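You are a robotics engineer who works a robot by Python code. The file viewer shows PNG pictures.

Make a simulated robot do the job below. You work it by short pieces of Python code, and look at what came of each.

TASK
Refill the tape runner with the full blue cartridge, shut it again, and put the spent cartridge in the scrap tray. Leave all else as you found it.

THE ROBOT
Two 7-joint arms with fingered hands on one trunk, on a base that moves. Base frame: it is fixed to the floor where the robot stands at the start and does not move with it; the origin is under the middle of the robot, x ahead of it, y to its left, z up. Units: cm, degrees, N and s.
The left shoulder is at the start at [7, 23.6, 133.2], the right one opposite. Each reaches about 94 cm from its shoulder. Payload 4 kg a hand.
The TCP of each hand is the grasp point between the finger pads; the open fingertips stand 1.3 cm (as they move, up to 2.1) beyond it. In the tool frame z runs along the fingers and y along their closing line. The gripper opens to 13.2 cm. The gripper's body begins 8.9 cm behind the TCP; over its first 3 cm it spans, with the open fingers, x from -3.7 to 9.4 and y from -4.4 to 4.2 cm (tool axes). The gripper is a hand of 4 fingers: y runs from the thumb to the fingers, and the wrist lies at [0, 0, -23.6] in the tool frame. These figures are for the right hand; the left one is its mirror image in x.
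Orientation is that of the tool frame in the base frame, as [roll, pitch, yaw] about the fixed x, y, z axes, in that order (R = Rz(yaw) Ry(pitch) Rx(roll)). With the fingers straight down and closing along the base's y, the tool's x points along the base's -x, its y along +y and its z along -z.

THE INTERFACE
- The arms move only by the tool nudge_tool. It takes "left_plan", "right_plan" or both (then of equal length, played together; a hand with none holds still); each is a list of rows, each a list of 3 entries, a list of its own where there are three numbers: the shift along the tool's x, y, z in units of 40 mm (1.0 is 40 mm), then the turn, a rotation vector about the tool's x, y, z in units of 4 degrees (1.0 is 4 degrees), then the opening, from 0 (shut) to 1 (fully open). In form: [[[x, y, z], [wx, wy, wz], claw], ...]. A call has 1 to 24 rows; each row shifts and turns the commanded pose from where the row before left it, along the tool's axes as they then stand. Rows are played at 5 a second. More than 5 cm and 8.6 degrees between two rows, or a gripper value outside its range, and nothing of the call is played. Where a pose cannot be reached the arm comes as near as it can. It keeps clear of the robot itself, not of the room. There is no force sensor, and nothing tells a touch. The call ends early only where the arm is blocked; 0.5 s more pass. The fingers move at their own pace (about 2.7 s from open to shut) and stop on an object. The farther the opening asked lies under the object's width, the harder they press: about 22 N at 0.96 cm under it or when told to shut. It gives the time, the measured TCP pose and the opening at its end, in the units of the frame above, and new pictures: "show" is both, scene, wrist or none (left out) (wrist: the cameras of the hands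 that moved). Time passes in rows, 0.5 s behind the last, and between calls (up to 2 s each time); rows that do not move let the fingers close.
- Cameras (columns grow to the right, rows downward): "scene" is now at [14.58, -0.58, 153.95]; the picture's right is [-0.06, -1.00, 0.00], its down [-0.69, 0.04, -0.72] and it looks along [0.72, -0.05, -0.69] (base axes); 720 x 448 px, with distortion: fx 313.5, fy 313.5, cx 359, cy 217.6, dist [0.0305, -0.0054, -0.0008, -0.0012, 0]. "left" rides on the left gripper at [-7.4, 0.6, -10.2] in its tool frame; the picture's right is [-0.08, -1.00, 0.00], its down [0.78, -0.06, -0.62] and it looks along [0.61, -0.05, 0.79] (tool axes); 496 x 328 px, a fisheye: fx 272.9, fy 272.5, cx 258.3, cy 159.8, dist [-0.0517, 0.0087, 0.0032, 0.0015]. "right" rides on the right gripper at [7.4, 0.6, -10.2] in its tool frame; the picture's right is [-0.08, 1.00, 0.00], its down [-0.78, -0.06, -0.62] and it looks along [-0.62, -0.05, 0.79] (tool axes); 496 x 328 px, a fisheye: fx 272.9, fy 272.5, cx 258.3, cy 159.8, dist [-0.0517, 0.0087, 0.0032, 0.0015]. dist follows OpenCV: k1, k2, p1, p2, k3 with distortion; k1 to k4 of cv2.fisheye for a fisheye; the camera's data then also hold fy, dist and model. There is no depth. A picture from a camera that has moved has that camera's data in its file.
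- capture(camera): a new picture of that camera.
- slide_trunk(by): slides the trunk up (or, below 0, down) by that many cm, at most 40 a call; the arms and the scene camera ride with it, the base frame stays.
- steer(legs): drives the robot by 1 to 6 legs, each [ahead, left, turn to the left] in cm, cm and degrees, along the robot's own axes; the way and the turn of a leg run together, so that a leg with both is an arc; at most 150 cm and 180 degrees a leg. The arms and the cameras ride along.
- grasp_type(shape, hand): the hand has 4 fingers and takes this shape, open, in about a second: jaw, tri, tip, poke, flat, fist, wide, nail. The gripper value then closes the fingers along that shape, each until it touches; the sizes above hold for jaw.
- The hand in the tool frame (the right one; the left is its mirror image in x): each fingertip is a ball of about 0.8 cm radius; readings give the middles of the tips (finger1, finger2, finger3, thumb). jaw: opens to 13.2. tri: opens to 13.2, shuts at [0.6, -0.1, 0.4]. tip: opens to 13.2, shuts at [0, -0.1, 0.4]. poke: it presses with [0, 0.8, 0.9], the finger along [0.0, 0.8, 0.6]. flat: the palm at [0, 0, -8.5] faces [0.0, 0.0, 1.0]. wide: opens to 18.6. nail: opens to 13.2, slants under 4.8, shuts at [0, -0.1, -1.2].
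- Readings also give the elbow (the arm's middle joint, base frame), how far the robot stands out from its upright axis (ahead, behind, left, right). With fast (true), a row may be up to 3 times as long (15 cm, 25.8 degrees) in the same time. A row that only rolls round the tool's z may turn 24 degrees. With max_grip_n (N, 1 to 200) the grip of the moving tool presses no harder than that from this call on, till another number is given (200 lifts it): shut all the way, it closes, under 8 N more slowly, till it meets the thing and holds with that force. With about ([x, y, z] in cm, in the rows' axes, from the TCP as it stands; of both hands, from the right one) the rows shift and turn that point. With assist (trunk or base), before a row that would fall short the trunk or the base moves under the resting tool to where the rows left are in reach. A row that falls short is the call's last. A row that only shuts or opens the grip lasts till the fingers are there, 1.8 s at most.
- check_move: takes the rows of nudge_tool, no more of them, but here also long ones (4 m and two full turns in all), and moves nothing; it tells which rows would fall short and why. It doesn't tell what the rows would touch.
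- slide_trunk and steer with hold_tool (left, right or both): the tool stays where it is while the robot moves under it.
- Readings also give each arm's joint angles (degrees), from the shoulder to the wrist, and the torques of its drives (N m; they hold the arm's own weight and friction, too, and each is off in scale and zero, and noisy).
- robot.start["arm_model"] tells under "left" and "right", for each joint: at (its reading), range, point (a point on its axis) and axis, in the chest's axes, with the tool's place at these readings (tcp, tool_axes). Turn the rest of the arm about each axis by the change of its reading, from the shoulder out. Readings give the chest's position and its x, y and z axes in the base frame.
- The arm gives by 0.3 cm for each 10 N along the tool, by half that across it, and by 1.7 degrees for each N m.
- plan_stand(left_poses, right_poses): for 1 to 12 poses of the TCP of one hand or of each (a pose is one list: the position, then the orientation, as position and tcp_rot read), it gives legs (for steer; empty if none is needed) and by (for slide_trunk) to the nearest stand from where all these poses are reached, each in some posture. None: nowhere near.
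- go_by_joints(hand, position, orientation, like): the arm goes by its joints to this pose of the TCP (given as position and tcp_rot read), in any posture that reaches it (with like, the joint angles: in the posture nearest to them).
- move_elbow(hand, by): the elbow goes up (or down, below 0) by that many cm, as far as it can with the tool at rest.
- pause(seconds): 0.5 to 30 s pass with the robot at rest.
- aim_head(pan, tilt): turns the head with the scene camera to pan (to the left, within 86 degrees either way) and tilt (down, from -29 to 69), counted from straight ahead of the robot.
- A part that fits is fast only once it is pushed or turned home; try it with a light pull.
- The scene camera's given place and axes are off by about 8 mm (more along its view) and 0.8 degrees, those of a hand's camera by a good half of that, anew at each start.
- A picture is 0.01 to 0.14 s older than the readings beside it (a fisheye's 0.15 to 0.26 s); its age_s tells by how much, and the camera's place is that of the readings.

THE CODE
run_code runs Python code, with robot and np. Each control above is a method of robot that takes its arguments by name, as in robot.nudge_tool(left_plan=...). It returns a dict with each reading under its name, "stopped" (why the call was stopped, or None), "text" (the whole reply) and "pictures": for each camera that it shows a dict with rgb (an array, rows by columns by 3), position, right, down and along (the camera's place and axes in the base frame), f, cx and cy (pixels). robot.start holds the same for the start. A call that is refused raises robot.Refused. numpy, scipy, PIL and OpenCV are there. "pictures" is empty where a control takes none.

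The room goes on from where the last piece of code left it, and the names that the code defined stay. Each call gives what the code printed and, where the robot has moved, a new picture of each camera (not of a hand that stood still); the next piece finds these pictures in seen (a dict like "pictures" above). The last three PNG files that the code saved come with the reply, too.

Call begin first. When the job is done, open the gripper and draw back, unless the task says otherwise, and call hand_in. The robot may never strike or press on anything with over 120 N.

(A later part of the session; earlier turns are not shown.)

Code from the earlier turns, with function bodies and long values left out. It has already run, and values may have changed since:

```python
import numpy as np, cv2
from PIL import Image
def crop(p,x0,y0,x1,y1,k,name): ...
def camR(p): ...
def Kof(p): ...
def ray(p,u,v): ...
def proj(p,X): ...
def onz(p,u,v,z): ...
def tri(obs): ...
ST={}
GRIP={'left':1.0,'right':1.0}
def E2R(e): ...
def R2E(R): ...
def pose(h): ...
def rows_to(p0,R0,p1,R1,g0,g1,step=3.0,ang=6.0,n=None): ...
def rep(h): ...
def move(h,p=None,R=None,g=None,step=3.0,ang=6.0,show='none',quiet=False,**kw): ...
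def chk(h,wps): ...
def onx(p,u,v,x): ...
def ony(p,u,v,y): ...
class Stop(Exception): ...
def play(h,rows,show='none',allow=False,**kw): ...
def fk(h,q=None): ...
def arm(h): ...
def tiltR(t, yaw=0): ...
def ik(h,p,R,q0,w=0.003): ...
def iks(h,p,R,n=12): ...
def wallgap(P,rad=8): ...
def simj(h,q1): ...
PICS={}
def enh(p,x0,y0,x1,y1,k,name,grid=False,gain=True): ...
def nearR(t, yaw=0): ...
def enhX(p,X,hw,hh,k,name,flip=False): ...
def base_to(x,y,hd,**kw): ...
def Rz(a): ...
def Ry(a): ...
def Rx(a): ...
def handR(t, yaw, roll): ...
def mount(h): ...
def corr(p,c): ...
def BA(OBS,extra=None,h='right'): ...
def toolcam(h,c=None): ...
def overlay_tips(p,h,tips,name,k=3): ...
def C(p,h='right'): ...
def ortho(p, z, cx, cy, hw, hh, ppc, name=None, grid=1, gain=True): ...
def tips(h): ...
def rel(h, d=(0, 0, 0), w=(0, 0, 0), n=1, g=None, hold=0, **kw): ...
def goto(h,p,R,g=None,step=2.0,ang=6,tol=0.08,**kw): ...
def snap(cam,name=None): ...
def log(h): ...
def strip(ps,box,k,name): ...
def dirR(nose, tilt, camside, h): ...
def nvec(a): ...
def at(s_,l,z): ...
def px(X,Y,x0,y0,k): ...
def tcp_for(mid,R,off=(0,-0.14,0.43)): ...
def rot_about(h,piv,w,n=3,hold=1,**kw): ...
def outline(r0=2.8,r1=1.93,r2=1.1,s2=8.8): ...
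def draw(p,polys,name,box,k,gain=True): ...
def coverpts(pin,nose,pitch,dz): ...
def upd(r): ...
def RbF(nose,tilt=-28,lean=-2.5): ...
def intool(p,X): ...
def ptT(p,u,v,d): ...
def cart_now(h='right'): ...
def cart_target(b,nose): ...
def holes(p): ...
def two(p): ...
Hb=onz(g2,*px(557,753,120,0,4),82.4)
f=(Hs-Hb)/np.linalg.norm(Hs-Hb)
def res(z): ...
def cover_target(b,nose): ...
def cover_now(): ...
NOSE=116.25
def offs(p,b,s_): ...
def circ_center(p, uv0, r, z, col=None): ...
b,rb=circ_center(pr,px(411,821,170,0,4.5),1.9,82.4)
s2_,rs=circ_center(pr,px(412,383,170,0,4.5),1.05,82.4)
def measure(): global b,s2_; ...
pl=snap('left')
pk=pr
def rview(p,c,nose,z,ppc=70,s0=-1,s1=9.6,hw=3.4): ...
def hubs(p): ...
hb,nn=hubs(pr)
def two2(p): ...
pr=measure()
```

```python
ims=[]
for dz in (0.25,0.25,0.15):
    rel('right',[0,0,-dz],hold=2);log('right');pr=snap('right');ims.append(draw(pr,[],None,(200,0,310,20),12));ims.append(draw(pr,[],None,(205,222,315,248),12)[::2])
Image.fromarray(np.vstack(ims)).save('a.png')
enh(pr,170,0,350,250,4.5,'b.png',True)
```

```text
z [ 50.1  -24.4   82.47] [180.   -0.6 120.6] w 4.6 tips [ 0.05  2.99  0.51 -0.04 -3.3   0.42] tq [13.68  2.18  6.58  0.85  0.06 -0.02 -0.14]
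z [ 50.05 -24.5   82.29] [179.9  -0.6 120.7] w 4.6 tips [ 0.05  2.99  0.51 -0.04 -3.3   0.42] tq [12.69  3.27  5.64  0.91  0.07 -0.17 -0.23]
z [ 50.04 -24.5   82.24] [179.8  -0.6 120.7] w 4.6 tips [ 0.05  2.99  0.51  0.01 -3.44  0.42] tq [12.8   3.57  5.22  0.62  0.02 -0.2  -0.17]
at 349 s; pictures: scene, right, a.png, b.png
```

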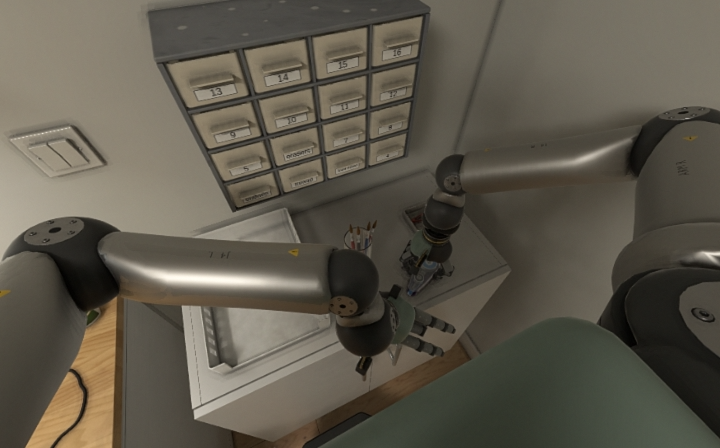

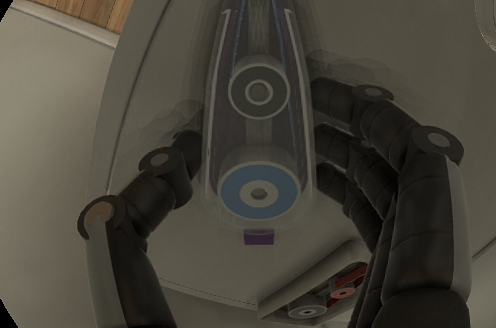

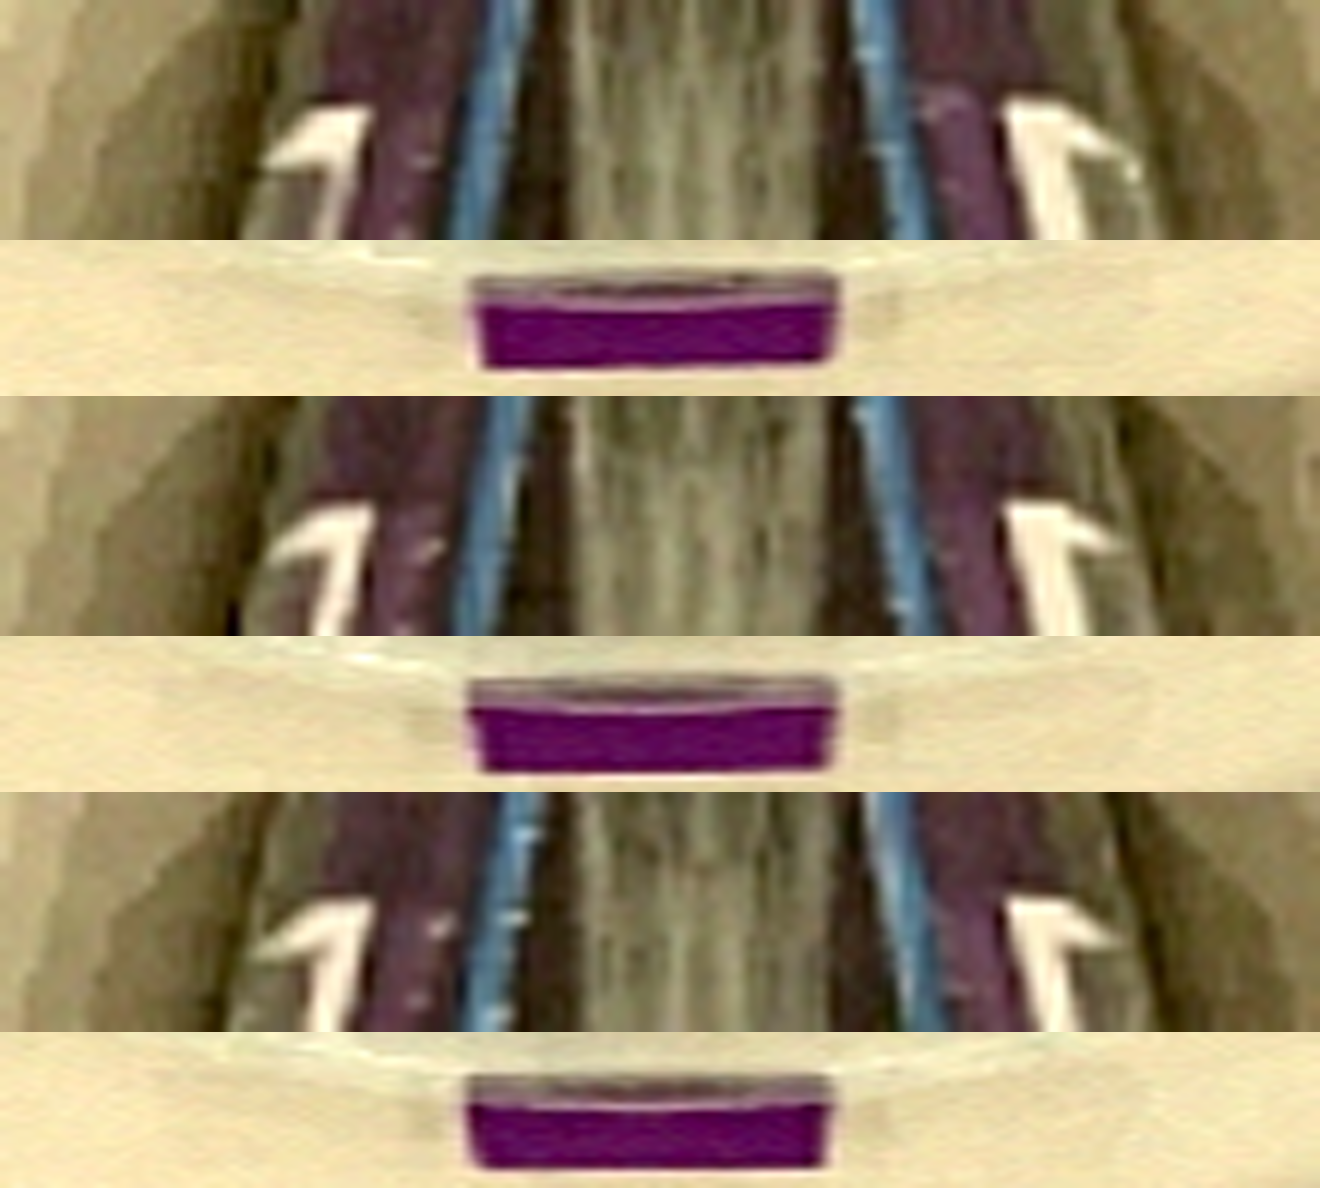

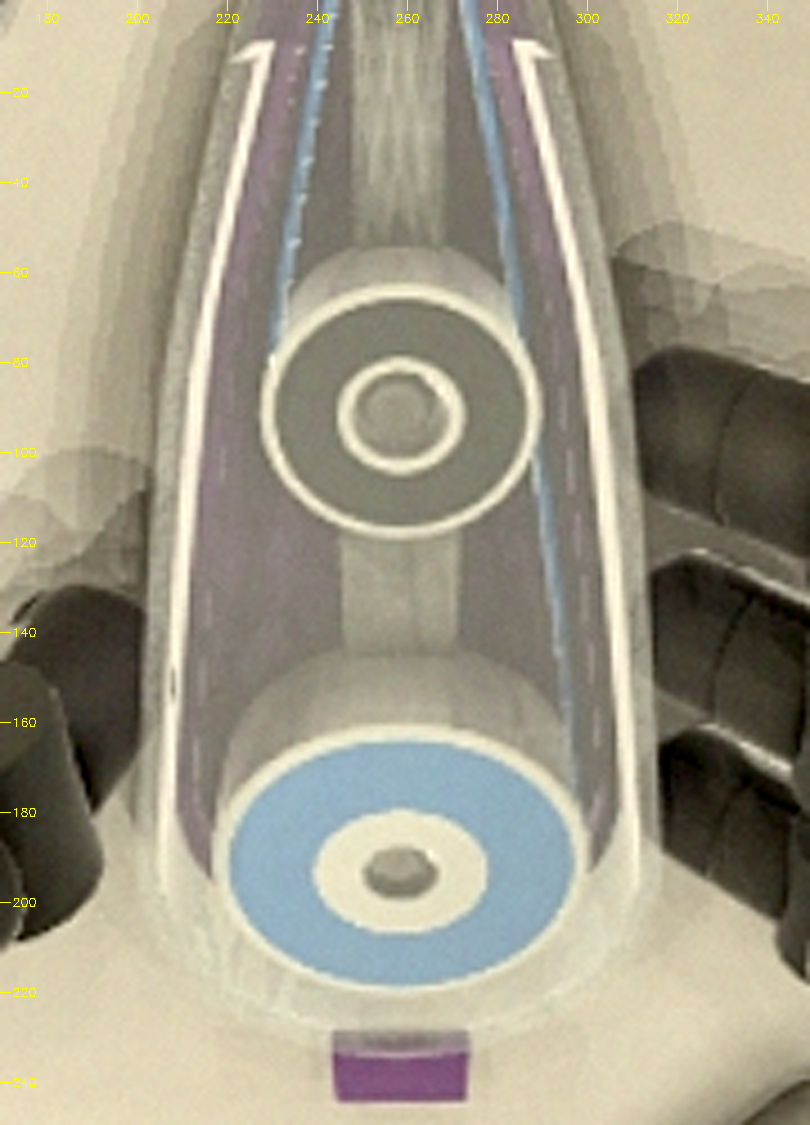

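```python
play('right',[[[0,0,0],[0,0,0],0.25]]*3,max_grip_n=20);upd(robot.pause(seconds=1));log('right')
for dz in (0.2,0.2):
    rel('right',[0,0,-dz],hold=2);log('right')
upd(robot.pause(seconds=1));pa=snap('right','k5')
rel('right',[0,0,0.6],n=2,hold=2);log('right')
play('right',[[[0,0,0],[0,0,0],0.25]]*3,max_grip_n=8);upd(robot.pause(seconds=0.5))
pb=snap('right');lb=snap('left')
rel('right',[0,0,0.7],n=3,hold=2);log('right');pc_=snap('right');lc=snap('left')
strip([pa,pb,pc_],(180,0,340,250),3,'a.png');strip([lb,lc],(215,65,295,165),7,'b.png')
```

```text
z [ 50.16 -24.48  82.28] [179.8  -0.6 120.7] w 4.47 tips [ 0.03  2.85  0.52  0.01 -3.33  0.42] tq [12.93  3.16  5.37  0.7  -0.07 -0.15 -0.17]
z [ 50.17 -24.49  82.23] [179.7  -0.4 120.7] w 4.47 tips [ 0.03  2.85  0.52  0.01 -3.33  0.42] tq [11.64  3.05  4.56  0.35  0.17 -0.21 -0.11]
z [ 50.11 -24.38  82.18] [179.7  -0.4 120.7] w 4.47 tips [ 0.03  2.85  0.52  0.01 -3.33  0.42] tq [10.02  1.65  4.   -0.41  0.61 -0.3  -0.22]
z [ 50.22 -24.47  82.36] [179.8  -0.4 120.7] w 4.49 tips [ 0.03  2.85  0.52  0.01 -3.33  0.42] tq [12.76  2.63  5.66  0.75 -0.21 -0.07 -0.12]
z [ 50.25 -24.37  82.88] [-180.    -0.7  120.7] w 4.55 tips [ 0.02  3.04  0.5   0.01 -3.33  0.42] tq [14.57  2.78  6.37  0.77  0.14  0.   -0.17]
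at 357 s; pictures: scene, right, a.png, b.png
```

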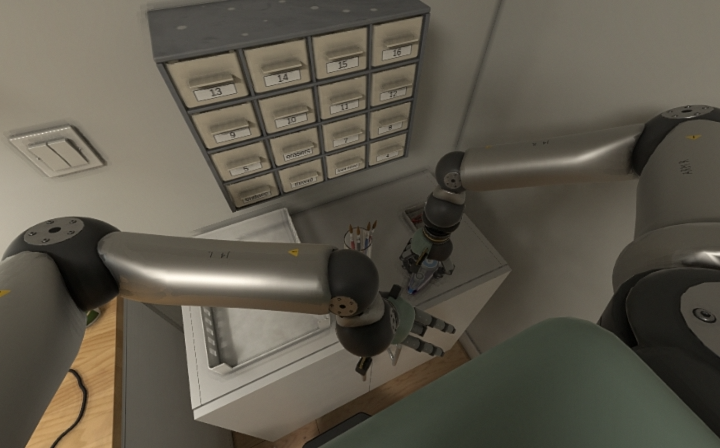

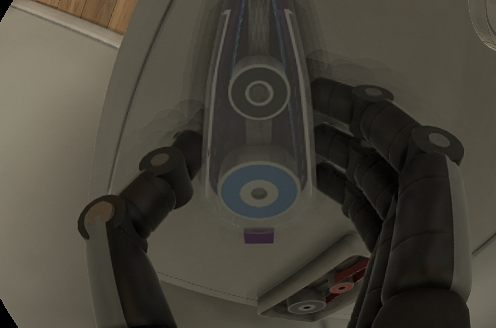

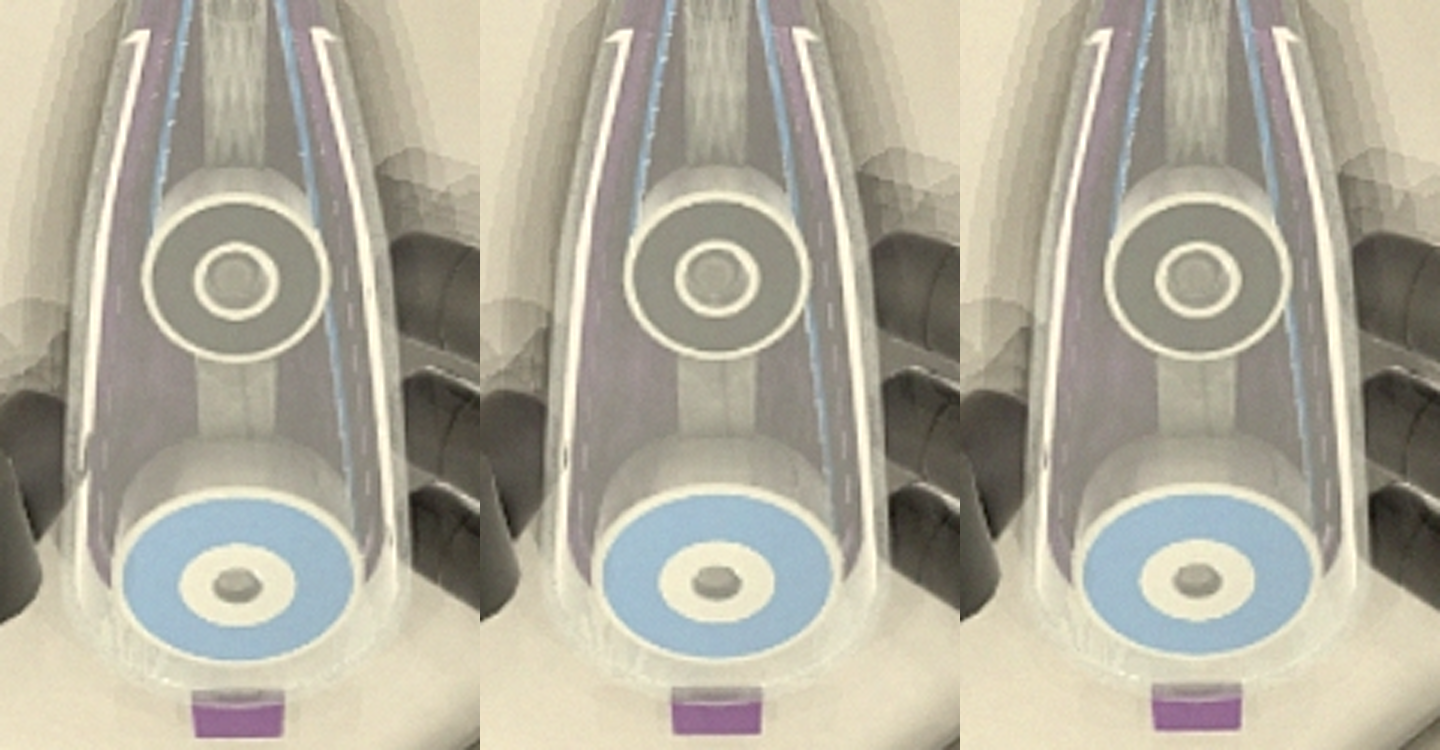

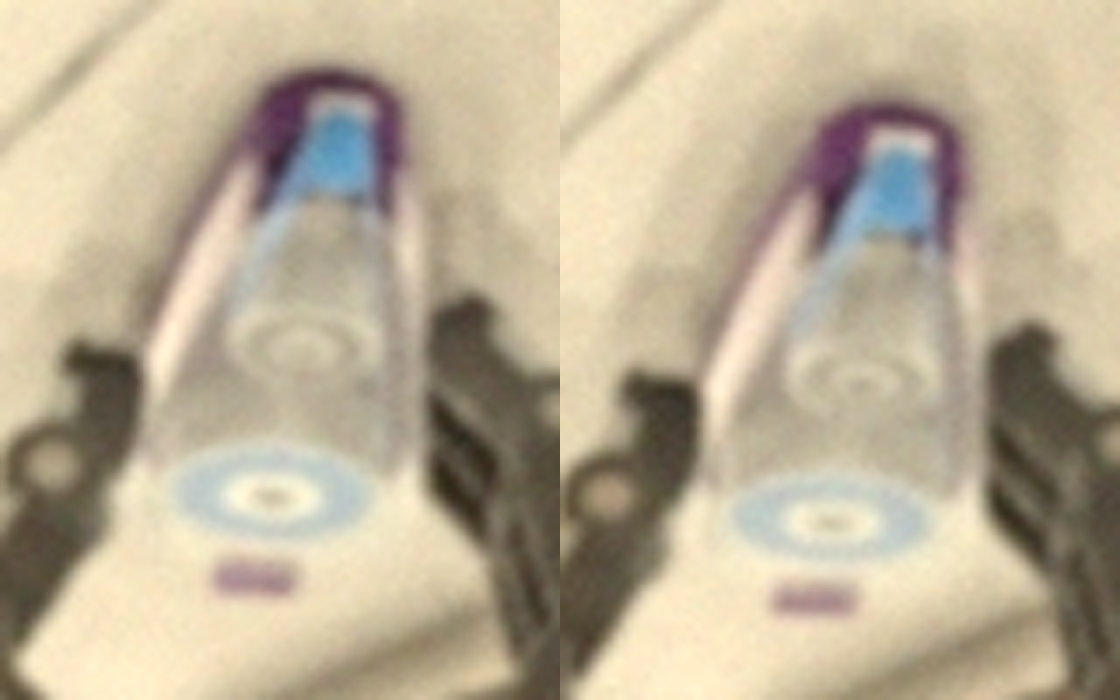

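```python
move('left',[41,0,101],dirR(118,22,1,'left'),g=0.58)
move('left',[46,20,106],dirR(118,10,1,'left'));arm('left')
# runner pose in the hand, from the last picture
b,rb=circ_center(pc_,(258.5,193.5),1.92,82.9);s2_,rs=circ_center(pc_,(258.5,92),1.08,82.9)
P,R=pc_['tcp'];zz=82.4+(P[2]-82.3);hb=onz(C(pc_),*b,zz);hs=onz(C(pc_),*s2_,zz);nn=np.degrees(np.arctan2(*(hs-hb)[1::-1]));print(hb,hs,nn,np.linalg.norm(hs-hb))
kB=R.T@(hb-P);print(kB,cover_now())
rel('right',[0,0,3.6],n=5);log('right')
P1,R1=cover_target([58,-34,86.6],100);move('right',P1,R1,step=1.2,ang=3);arm('right')
P1,R1=cover_target([64,-41,86.6],85.6);move('right',P1,R1,step=1.2,ang=3);arm('right')
r=base_to(13.6,11.5,10,hold_tool='right');rep('right');arm('right');rep('left')
P2,R2=cover_target([74.3,-41.7,86.6],85.6);P3,R3=cover_target([74.3,-41.7,82.3],85.6);print(P2,R2E(R2))
chk('right',[(P2,R2),(P3,R3)])
r=upd(robot.aim_head(pan=-42,tilt=50))
```

```text
left pos [ 41.11   0.01 101.07] rot [-179.7  -22.2  -62. ] w 7.81 stop None t 358.3
left pos [ 46.    20.09 105.8 ] rot [179.7 -10.3 -62.2] w 7.81 stop None t 360.4
left q [108.8, 34.7, -100.7, 144.3, -70.8, 1.2, 50.9] elbow [ 49.45  52.07 142.38] j5 [ 42.71  25.24 136.9 ] j6 [ 43.5   23.92 129.21] wall gap 101.1
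[ 51.21 -26.96  82.98] [ 48.85 -22.14  82.98] 115.99283053822879 5.370223270978511
[-2.72 -0.5  -0.13] (array([ 51.07, -26.92,  82.98]), array([  0.11,  -0.25, 116.12]))
z [ 50.13 -24.46  86.55] [180.   -0.6 120.6] w 4.57 tips [ 0.02  3.04  0.5   0.01 -3.33  0.42] tq [14.25  1.42  6.9   0.62 -0.01 -0.02 -0.13]
right pos [ 57.85 -31.16  86.27] rot [179.9  -0.2 104.5] w 4.57 stop None t 364.2
right q [81.7, 62.7, -105.7, 92.1, -66.7, -4.5, 101.2] elbow [ 33.38 -40.9  129.22] j5 [ 57.63 -31.78 118.1 ] j6 [ 57.4  -31.19 110.27] wall gap 7.1
right pos [ 64.7  -38.38  86.78] rot [179.8  -0.4  90.3] w 4.57 stop None t 366.3
right q [81.0, 54.6, -103.9, 65.7, -67.9, 4.0, 98.8] elbow [ 37.47 -38.23 128.46] j5 [ 63.81 -37.89 118.42] j6 [ 63.97 -38.38 110.58] wall gap 10.0
base [13.82, 11.27, 9.5] None
right pos [ 64.24 -38.71  86.61] rot [-179.9   -0.6   89.9] w 4.57 stop None t 368.6
right q [75.5, 79.8, -101.1, 84.6, -64.2, 0.2, 104.6] elbow [ 38.53 -42.4  130.44] j5 [ 63.8  -39.04 118.4 ] j6 [ 63.83 -38.99 110.55] wall gap 5.9
left pos [ 45.68  25.64 105.78] rot [179.8 -10.2 -49.3] w 7.81 stop None t 368.6
[ 74.8  -38.98  86.48] [179.91  -0.34  90.08]
every row is in reach
right fingertips at the last pose, as now bent (base frame): [[77.7, -36.6, 81.9], [77.9, -38.9, 81.9], [78.0, -41.2, 81.9], [71.6, -38.9, 82.0]]
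at 370 s; pictures: scene, right, left
```

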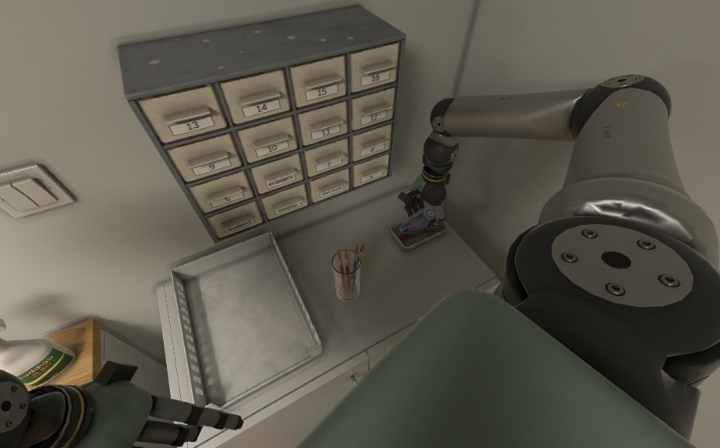

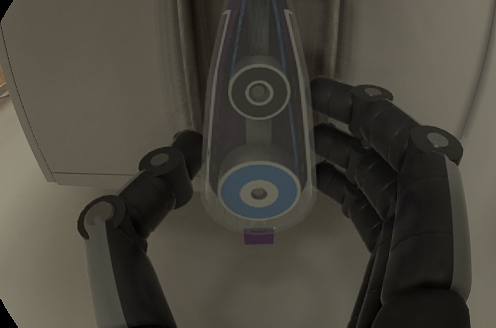

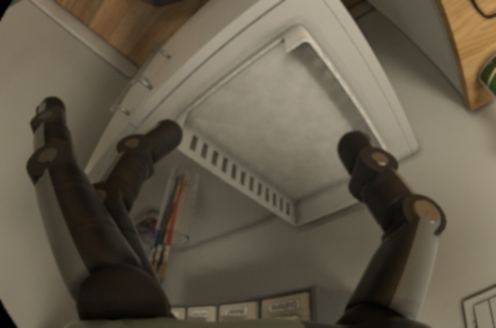

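```python
P2,R2=cover_target([74.0,-41.75,86.4],85.6)
goto('right',P2,R2,step=1.2);arm('right');log('right')
P3,R3=cover_target([74.0,-41.75,82.9],85.6)
goto('right',P3,R3,step=0.8);log('right')
for i in range(4):
    rel('right',[0,0,-0.17],hold=1);log('right')
play('right',[[[0,0,0],[0,0,0],0.475]]*3);upd(robot.pause(seconds=0.5));log('right')
rel('right',[0,0,3.5],n=4,hold=1);log('right')
pr=snap('right','e1');ortho(C(pr),82.4,75,-38,10,8,45,'a.png')
```

```text
right pos [ 74.56 -38.88  86.25] rot [179.9  -0.6  90.6] w 4.57 stop None t 374.8
right q [76.1, 61.0, -100.4, 54.2, -67.2, 7.9, 94.4] elbow [ 47.83 -35.92 128.19] j5 [ 74.02 -38.24 118.01] j6 [ 74.15 -39.23 110.22] wall gap 13.0
z [ 74.56 -38.88  86.25] [179.9  -0.6  90.6] w 4.57 tips [ 0.02  3.04  0.5   0.01 -3.33  0.42] tq [17.17  3.73  5.67 -1.68  0.22  0.02 -0.21]
right pos [ 74.49 -39.09  82.78] rot [179.7  -0.3  90. ] w 4.57 stop None t 376.9
z [ 74.49 -39.09  82.78] [179.7  -0.3  90. ] w 4.57 tips [ 0.02  3.04  0.5   0.01 -3.33  0.42] tq [18.29  6.03  5.03 -1.67  0.09 -0.09 -0.16]
z [ 74.47 -39.22  82.71] [179.7  -0.3  90. ] w 4.57 tips [ 0.02  3.04  0.5   0.01 -3.33  0.42] tq [17.4   5.16  5.22 -1.62  0.22 -0.11 -0.15]
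z [ 74.46 -39.01  82.41] [179.7  -0.3  90. ] w 4.53 tips [ 0.02  3.04  0.5   0.01 -3.33  0.42] tq [17.6   6.41  5.37 -1.32  0.26 -0.19 -0.13]
z [ 74.52 -39.05  82.29] [179.7  -0.3  90. ] w 4.53 tips [ 0.02  3.04  0.5   0.01 -3.33  0.42] tq [16.99  6.05  4.79 -1.36  0.23 -0.1  -0.16]
z [ 74.58 -39.01  82.21] [179.6  -0.4  90. ] w 4.53 tips [ 0.02  3.04  0.5   0.01 -3.33  0.42] tq [15.85  4.43  4.58 -1.45  0.2   0.03 -0.21]
z [ 74.48 -39.21  82.15] [179.6  -0.4  90. ] w 6.28 tips [ 0.    3.86  0.5  -0.05 -4.06  0.4 ] tq [17.61  5.83  4.78 -1.5   0.1  -0.08 -0.21]
z [ 74.46 -39.03  85.55] [179.6  -0.4  90. ] w 6.28 tips [ 0.    3.86  0.5  -0.05 -4.06  0.4 ] tq [17.55  4.95  5.27 -1.27  0.02 -0.15 -0.1 ]
at 383 s; pictures: scene, right, a.png
```

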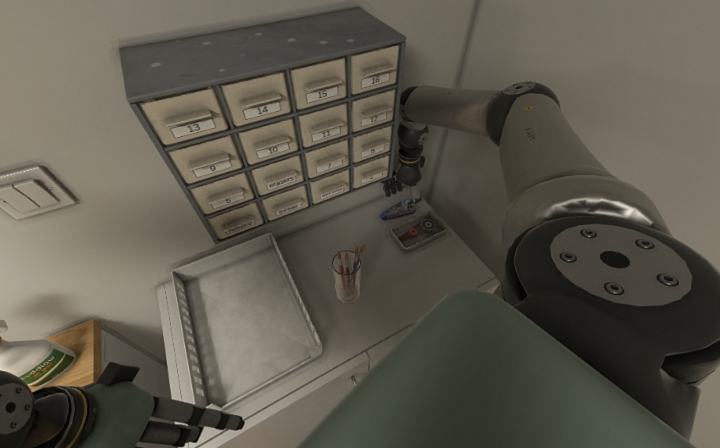

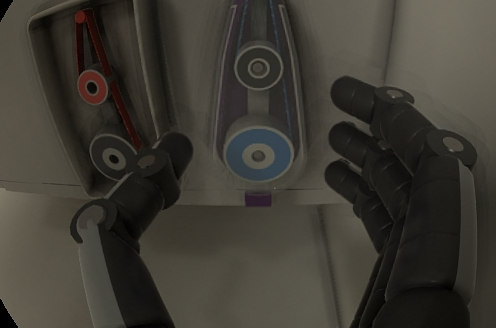

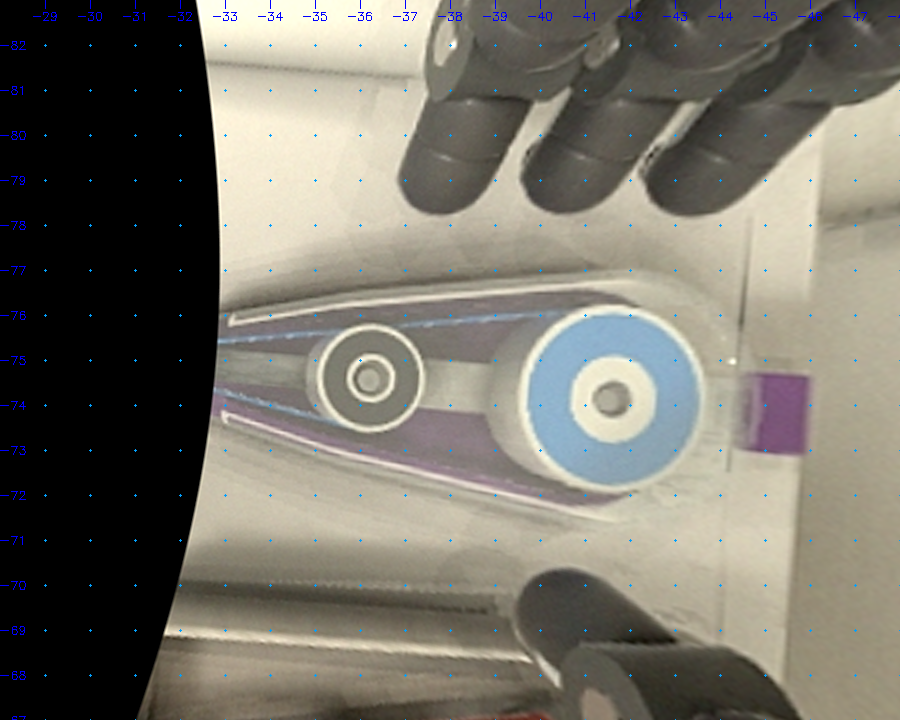

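```python
move('right',[69,-39,91],handR(18,-4.5,-90),g=0.45,step=1.5,ang=4);arm('right')
move('right',[69,-39,91],handR(20,-4.3,0),ang=8);arm('right')
upd(robot.grasp_type(shape='tip',hand='right'));GRIP['right']=1.0
play('right',[[[0,0,0],[0,0,0],0.33]]*4)
Rd=handR(22,-4.5,0)
goto('right',[74.25,-39.0,85.2],Rd,step=1.5);arm('right');log('right')
pa=snap('right','e2');strip([PICS['d0'],pa],(110,10,420,170),2.4,'a.png')
rel('right',[0,0,-0.75],n=2,hold=1);log('right')
for i in range(3):
    rel('right',[0,0,-0.17],hold=1);log('right')
pb=snap('right','e3')
Image.fromarray(np.vstack([draw(PICS['d1'],[],None,(120,30,420,150),4.5),draw(pb,[],None,(120,30,420,150),4.5)])).save('b.png')
```

```text
right pos [ 69.11 -39.07  91.22] rot [162.5   0.4  85.4] w 5.97 stop None t 384.4
right q [72.5, 88.3, -95.1, 95.7, -50.9, -9.1, 109.1] elbow [ 33.95 -44.19 132.25] j5 [ 59.55 -39.4  121.45] j6 [ 61.61 -38.42 113.93] wall gap 3.8
right pos [ 69.07 -38.87  90.9 ] rot [179.9  20.1 175.4] w 5.97 stop None t 387.4
right q [67.9, 90.0, -92.5, 97.9, -46.4, -10.2, 18.9] elbow [ 32.93 -44.46 132.46] j5 [ 58.1  -39.5  120.77] j6 [ 60.45 -38.34 113.36] wall gap 3.5
right pos [ 74.22 -39.    85.11] rot [179.9  22.  175.6] w 4.35 stop None t 393.1
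right q [63.1, 79.1, -94.3, 83.5, -37.6, -8.2, 16.3] elbow [ 38.33 -42.33 129.2 ] j5 [ 62.31 -39.32 114.68] j6 [ 65.04 -38.44 107.37] wall gap 6.0
z [ 74.22 -39.    85.11] [179.9  22.  175.6] w 4.35 tips [ 0.05  2.83  0.5   0.03 -3.18  0.3 ] tq [11.87  8.75  7.1  -0.59  1.06 -0.19 -0.15]
z [ 74.16 -39.04  84.54] [179.9  22.  175.6] w 4.35 tips [ 0.05  2.83  0.5   0.03 -3.18  0.3 ] tq [12.52  9.63  6.94 -0.14  1.07 -0.24 -0.13]
z [ 74.13 -39.09  84.32] [179.9  22.  175.6] w 4.35 tips [ 0.05  2.83  0.5   0.03 -3.18  0.3 ] tq [12.13  9.57  6.71 -0.32  0.85 -0.19 -0.14]
z [ 74.13 -39.09  84.3 ] [180.   22.1 175.4] w 4.36 tips [ 0.05  2.83  0.5   0.03 -3.18  0.3 ] tq [10.23  8.81  5.95 -0.06  0.64  0.05 -0.06]
z [ 74.13 -39.08  84.28] [-179.9   22.2  175.4] w 4.41 tips [ 0.05  2.83  0.5   0.03 -3.18  0.3 ] tq [ 9.66  7.42  4.81  0.03  0.    0.12 -0.11]
at 396 s; pictures: scene, right, a.png, b.png
```

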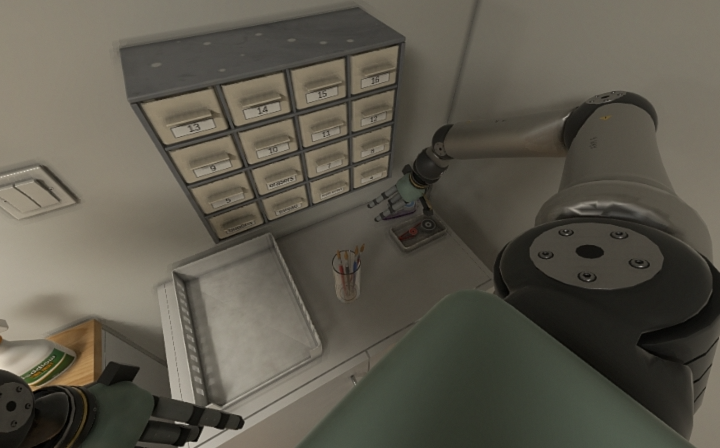

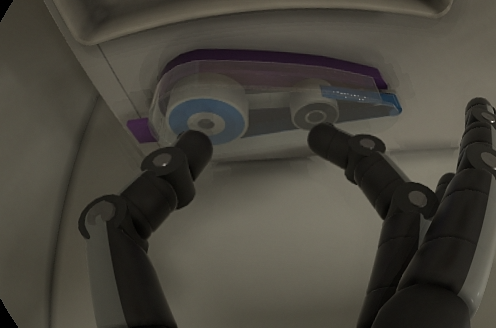

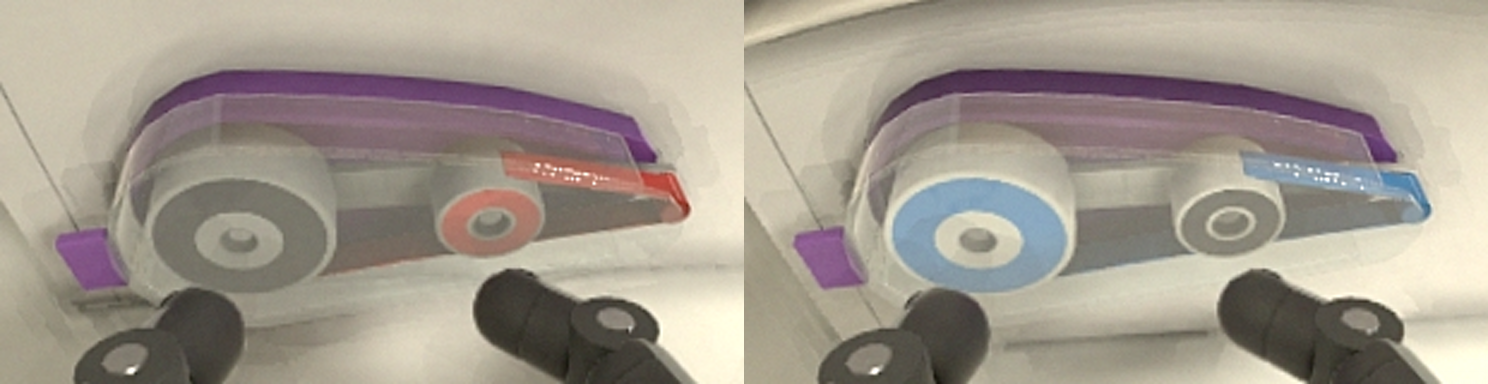

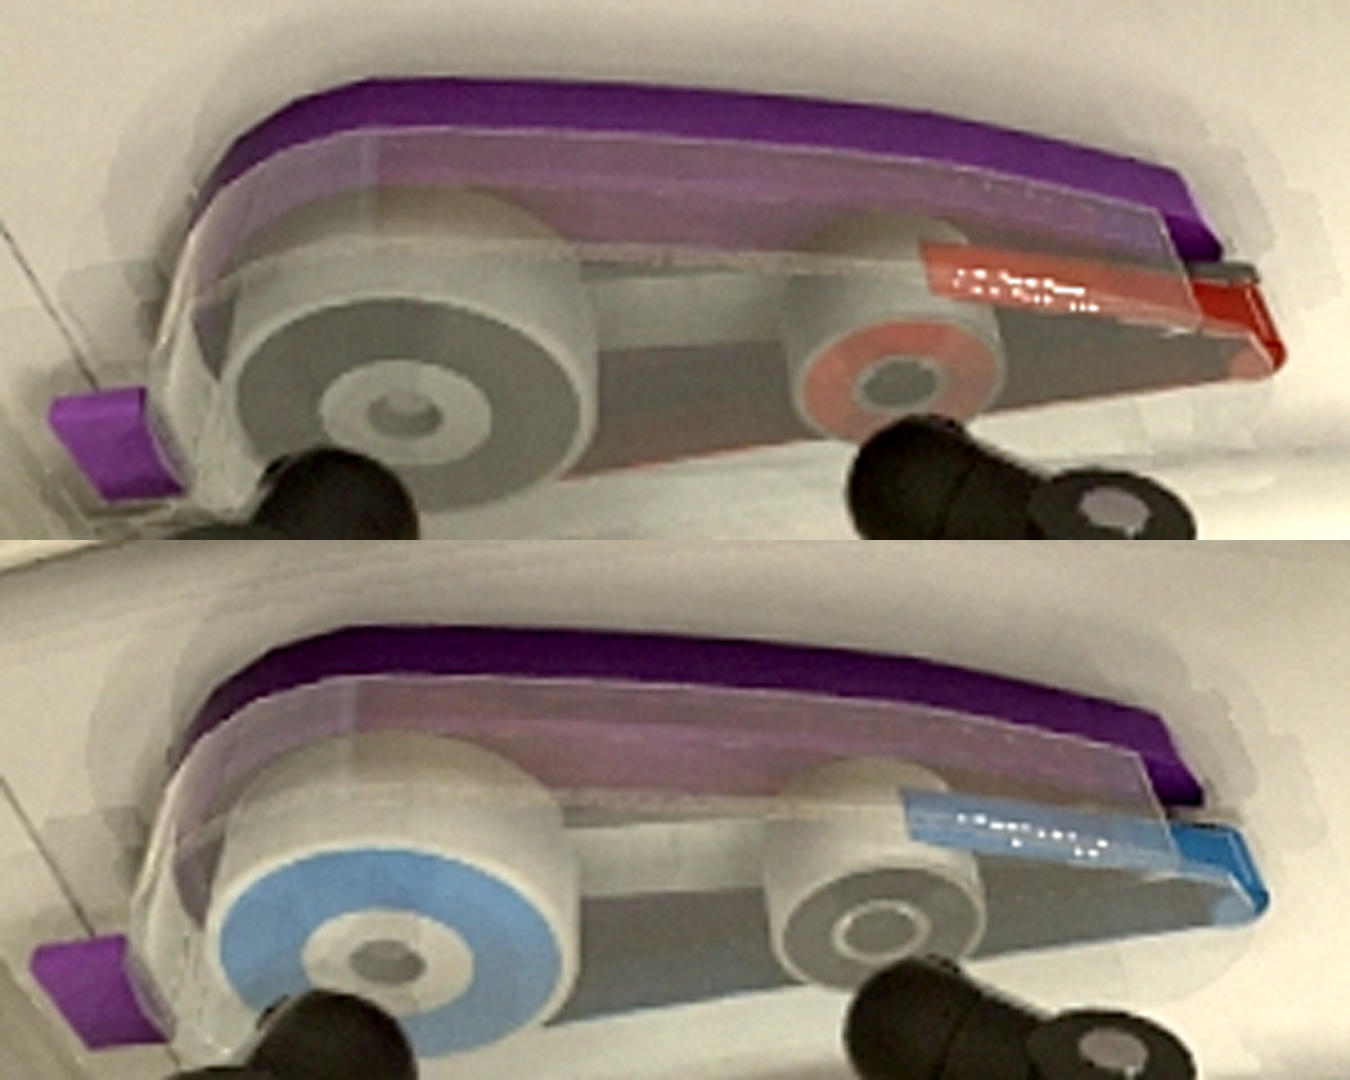

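```python
rel('right',[2.9,-0.22,0],n=8,hold=1);log('right')
rel('right',[0,0,0.9],n=2,hold=1);log('right')
rel('right',[-2,0,3],n=3,hold=2);log('right')
pa=snap('right','e4');ortho(C(pa),82.4,76,-38,10,6,50,'a.png')
move('right',[68,-37,94],handR(25,-4.3,0),step=2);arm('right')
upd(robot.grasp_type(shape='jaw',hand='right'));GRIP['right']=1.0
upd(robot.grasp_type(shape='jaw',hand='left'));GRIP['left']=1.0
move('right',[62,-33,99],handR(18,-4.3,0),g=1.0,step=2);arm('right')
pb=snap('right','e5');enh(pb,150,0,420,170,4.5,'b.png')
```

```text
z [ 77.02 -39.33  84.23] [-179.9   22.1  175.4] w 4.4 tips [-0.03  3.06  0.57  0.07 -3.09  0.3 ] tq [12.45  7.2   6.03 -0.93  0.8   0.   -0.18]
z [ 77.14 -39.26  84.87] [-179.9   22.   175.6] w 4.33 tips [-0.03  3.06  0.57  0.07 -3.06  0.39] tq [13.56  8.11  6.93 -0.78  1.12 -0.09 -0.23]
z [ 75.06 -39.16  87.88] [-179.9   22.   175.6] w 4.33 tips [-0.03  3.06  0.57  0.07 -3.06  0.39] tq [11.46  8.95  7.37 -0.52  1.21 -0.09 -0.19]
right pos [ 67.99 -37.09  93.97] rot [179.9  25.  175.6] w 4.33 stop None t 401.4
right q [65.4, 95.4, -88.8, 107.4, -43.5, -14.4, 20.8] elbow [ 29.92 -44.97 133.75] j5 [ 54.88 -38.   122.64] j6 [ 57.62 -36.34 115.46] wall gap 2.8
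right pos [ 62.06 -32.99  99.1 ] rot [-179.8   18.3  175.7] w 13.16 stop None t 404.9
right q [68.2, 100.0, -79.5, 121.1, -63.3, -13.0, 32.9] elbow [ 27.41 -45.24 134.81] j5 [ 52.53 -33.71 129.23] j6 [ 54.16 -32.36 121.66] wall gap 2.3
at 405 s; pictures: scene, right, left, a.png, b.png
```

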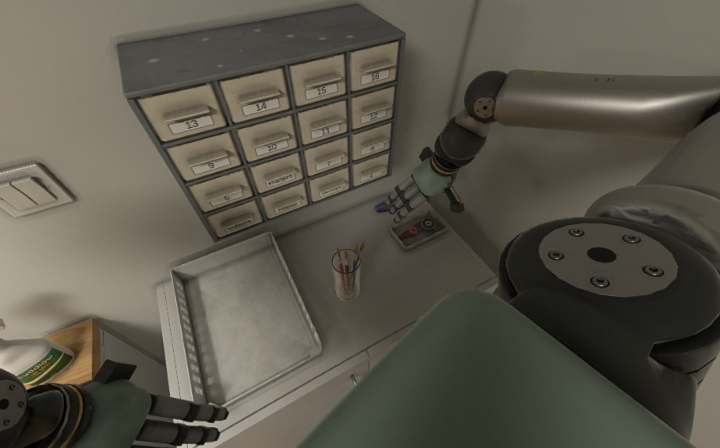

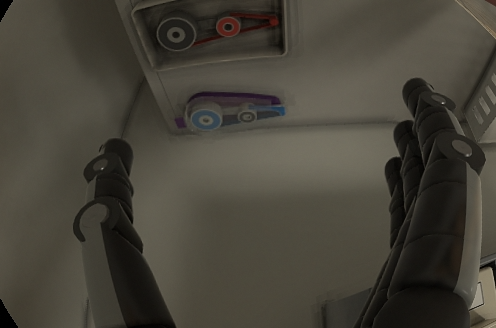

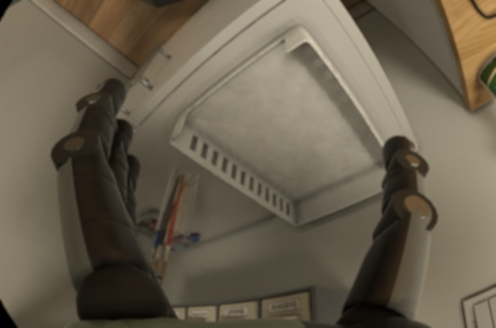

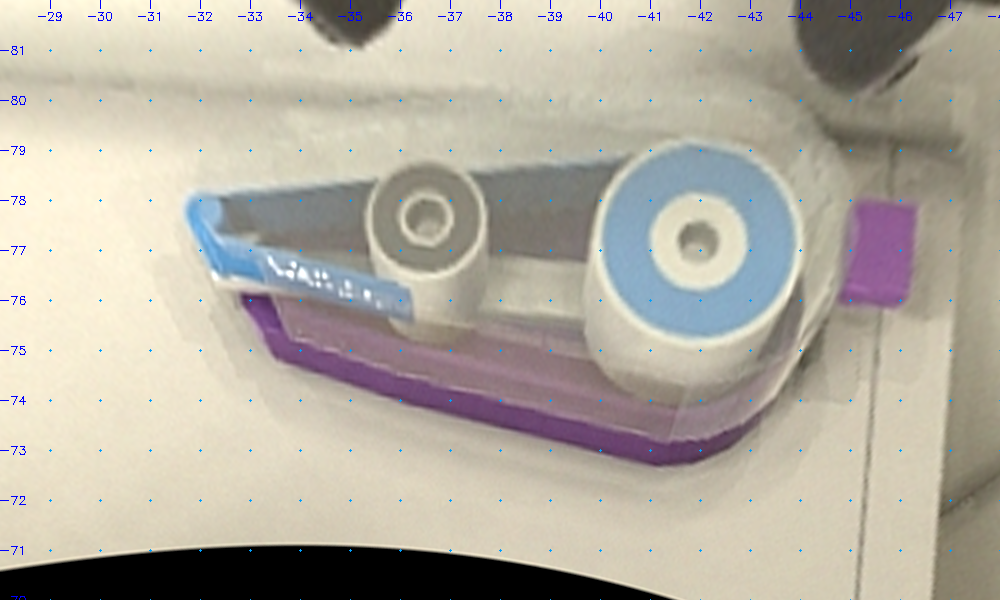

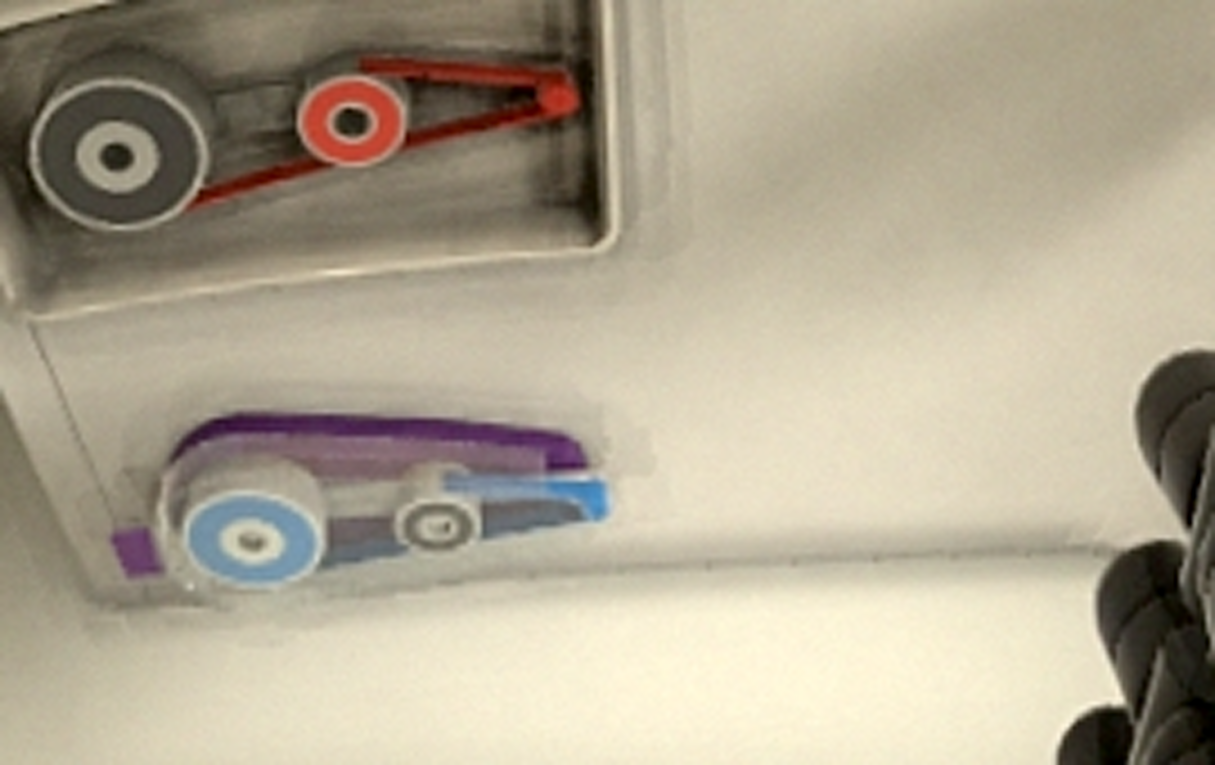

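```python
r=upd(robot.steer(legs=[[-10,5,0]]));print(ST['robot x, y, heading'],ST['stopped']);arm('right');rep('right');rep('left')
r=upd(robot.aim_head(pan=-28,tilt=45));upd(robot.pause(seconds=2))
sc=snap('scene','fin');enhX(sc,[65,-15,88],150,110,3.5,'a.png')
print('jar foot projected',proj(sc,[58.7,-9.7,80.2]),'tray corners',proj(sc,[[68.7,-31.2,82.5],[67.6,-44.7,82.6],[61,-30.3,82.4]]))
```

```text
[2.7, 15.11, 9.5] None
right q [68.2, 99.9, -79.5, 120.9, -63.5, -12.8, 32.9] elbow [ 16.56 -41.9  134.74] j5 [ 41.73 -30.46 129.18] j6 [ 43.35 -29.13 121.6 ] wall gap 4.9
right pos [ 51.27 -29.71  99.01] rot [-179.9   18.3  175.6] w 13.16 stop None t 406.7
left pos [ 35.13  28.83 105.79] rot [179.8 -10.2 -49.4] w 13.16 stop None t 406.7
a.png origin 249 135 k 3.5
jar foot projected [[388.38 285.52]] tray corners [[442.02 234.87]
 [482.73 226.77]
 [452.55 254.96]]
at 410 s; pictures: scene, right, left, a.png
```

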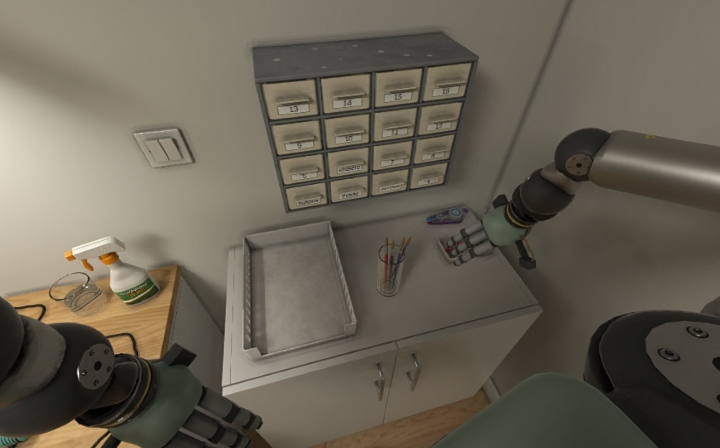

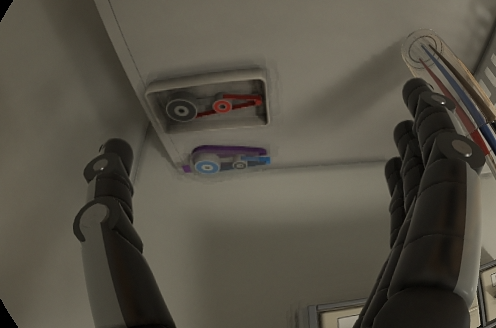

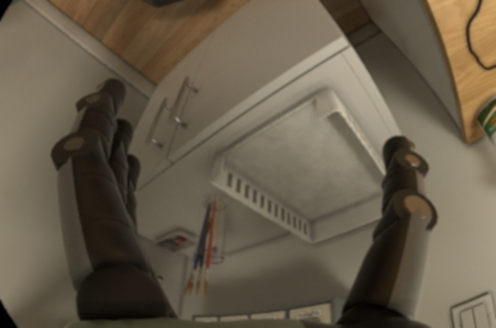

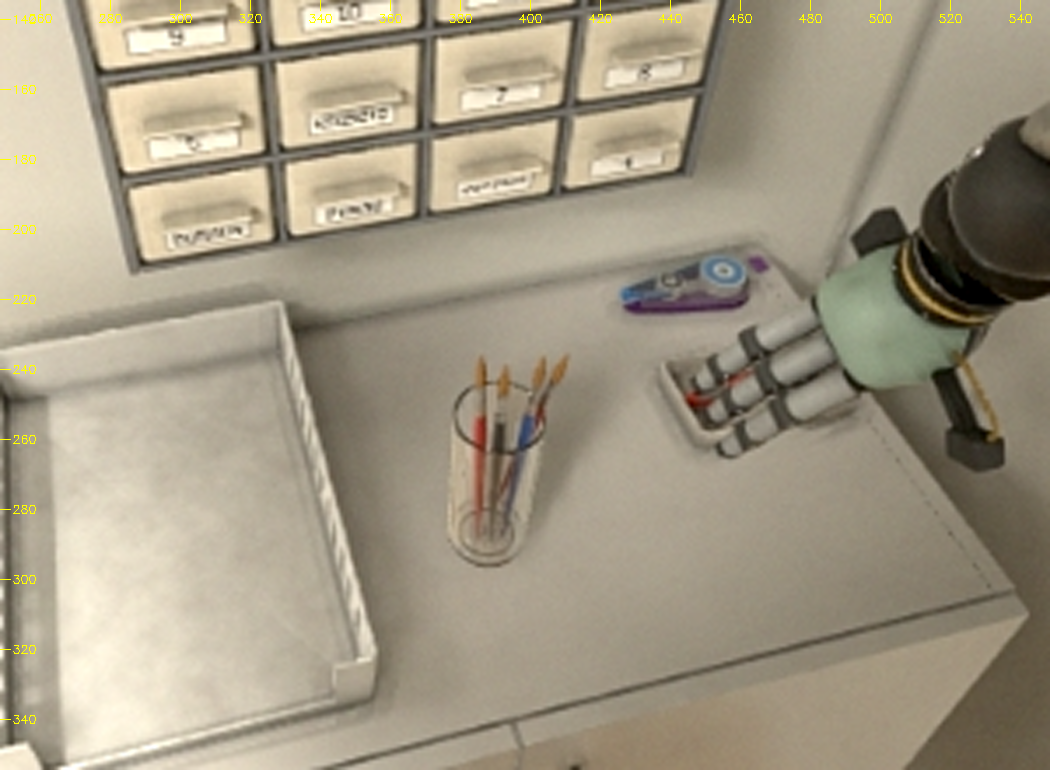

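Request:
hand_in()

```text
Handed in.
```

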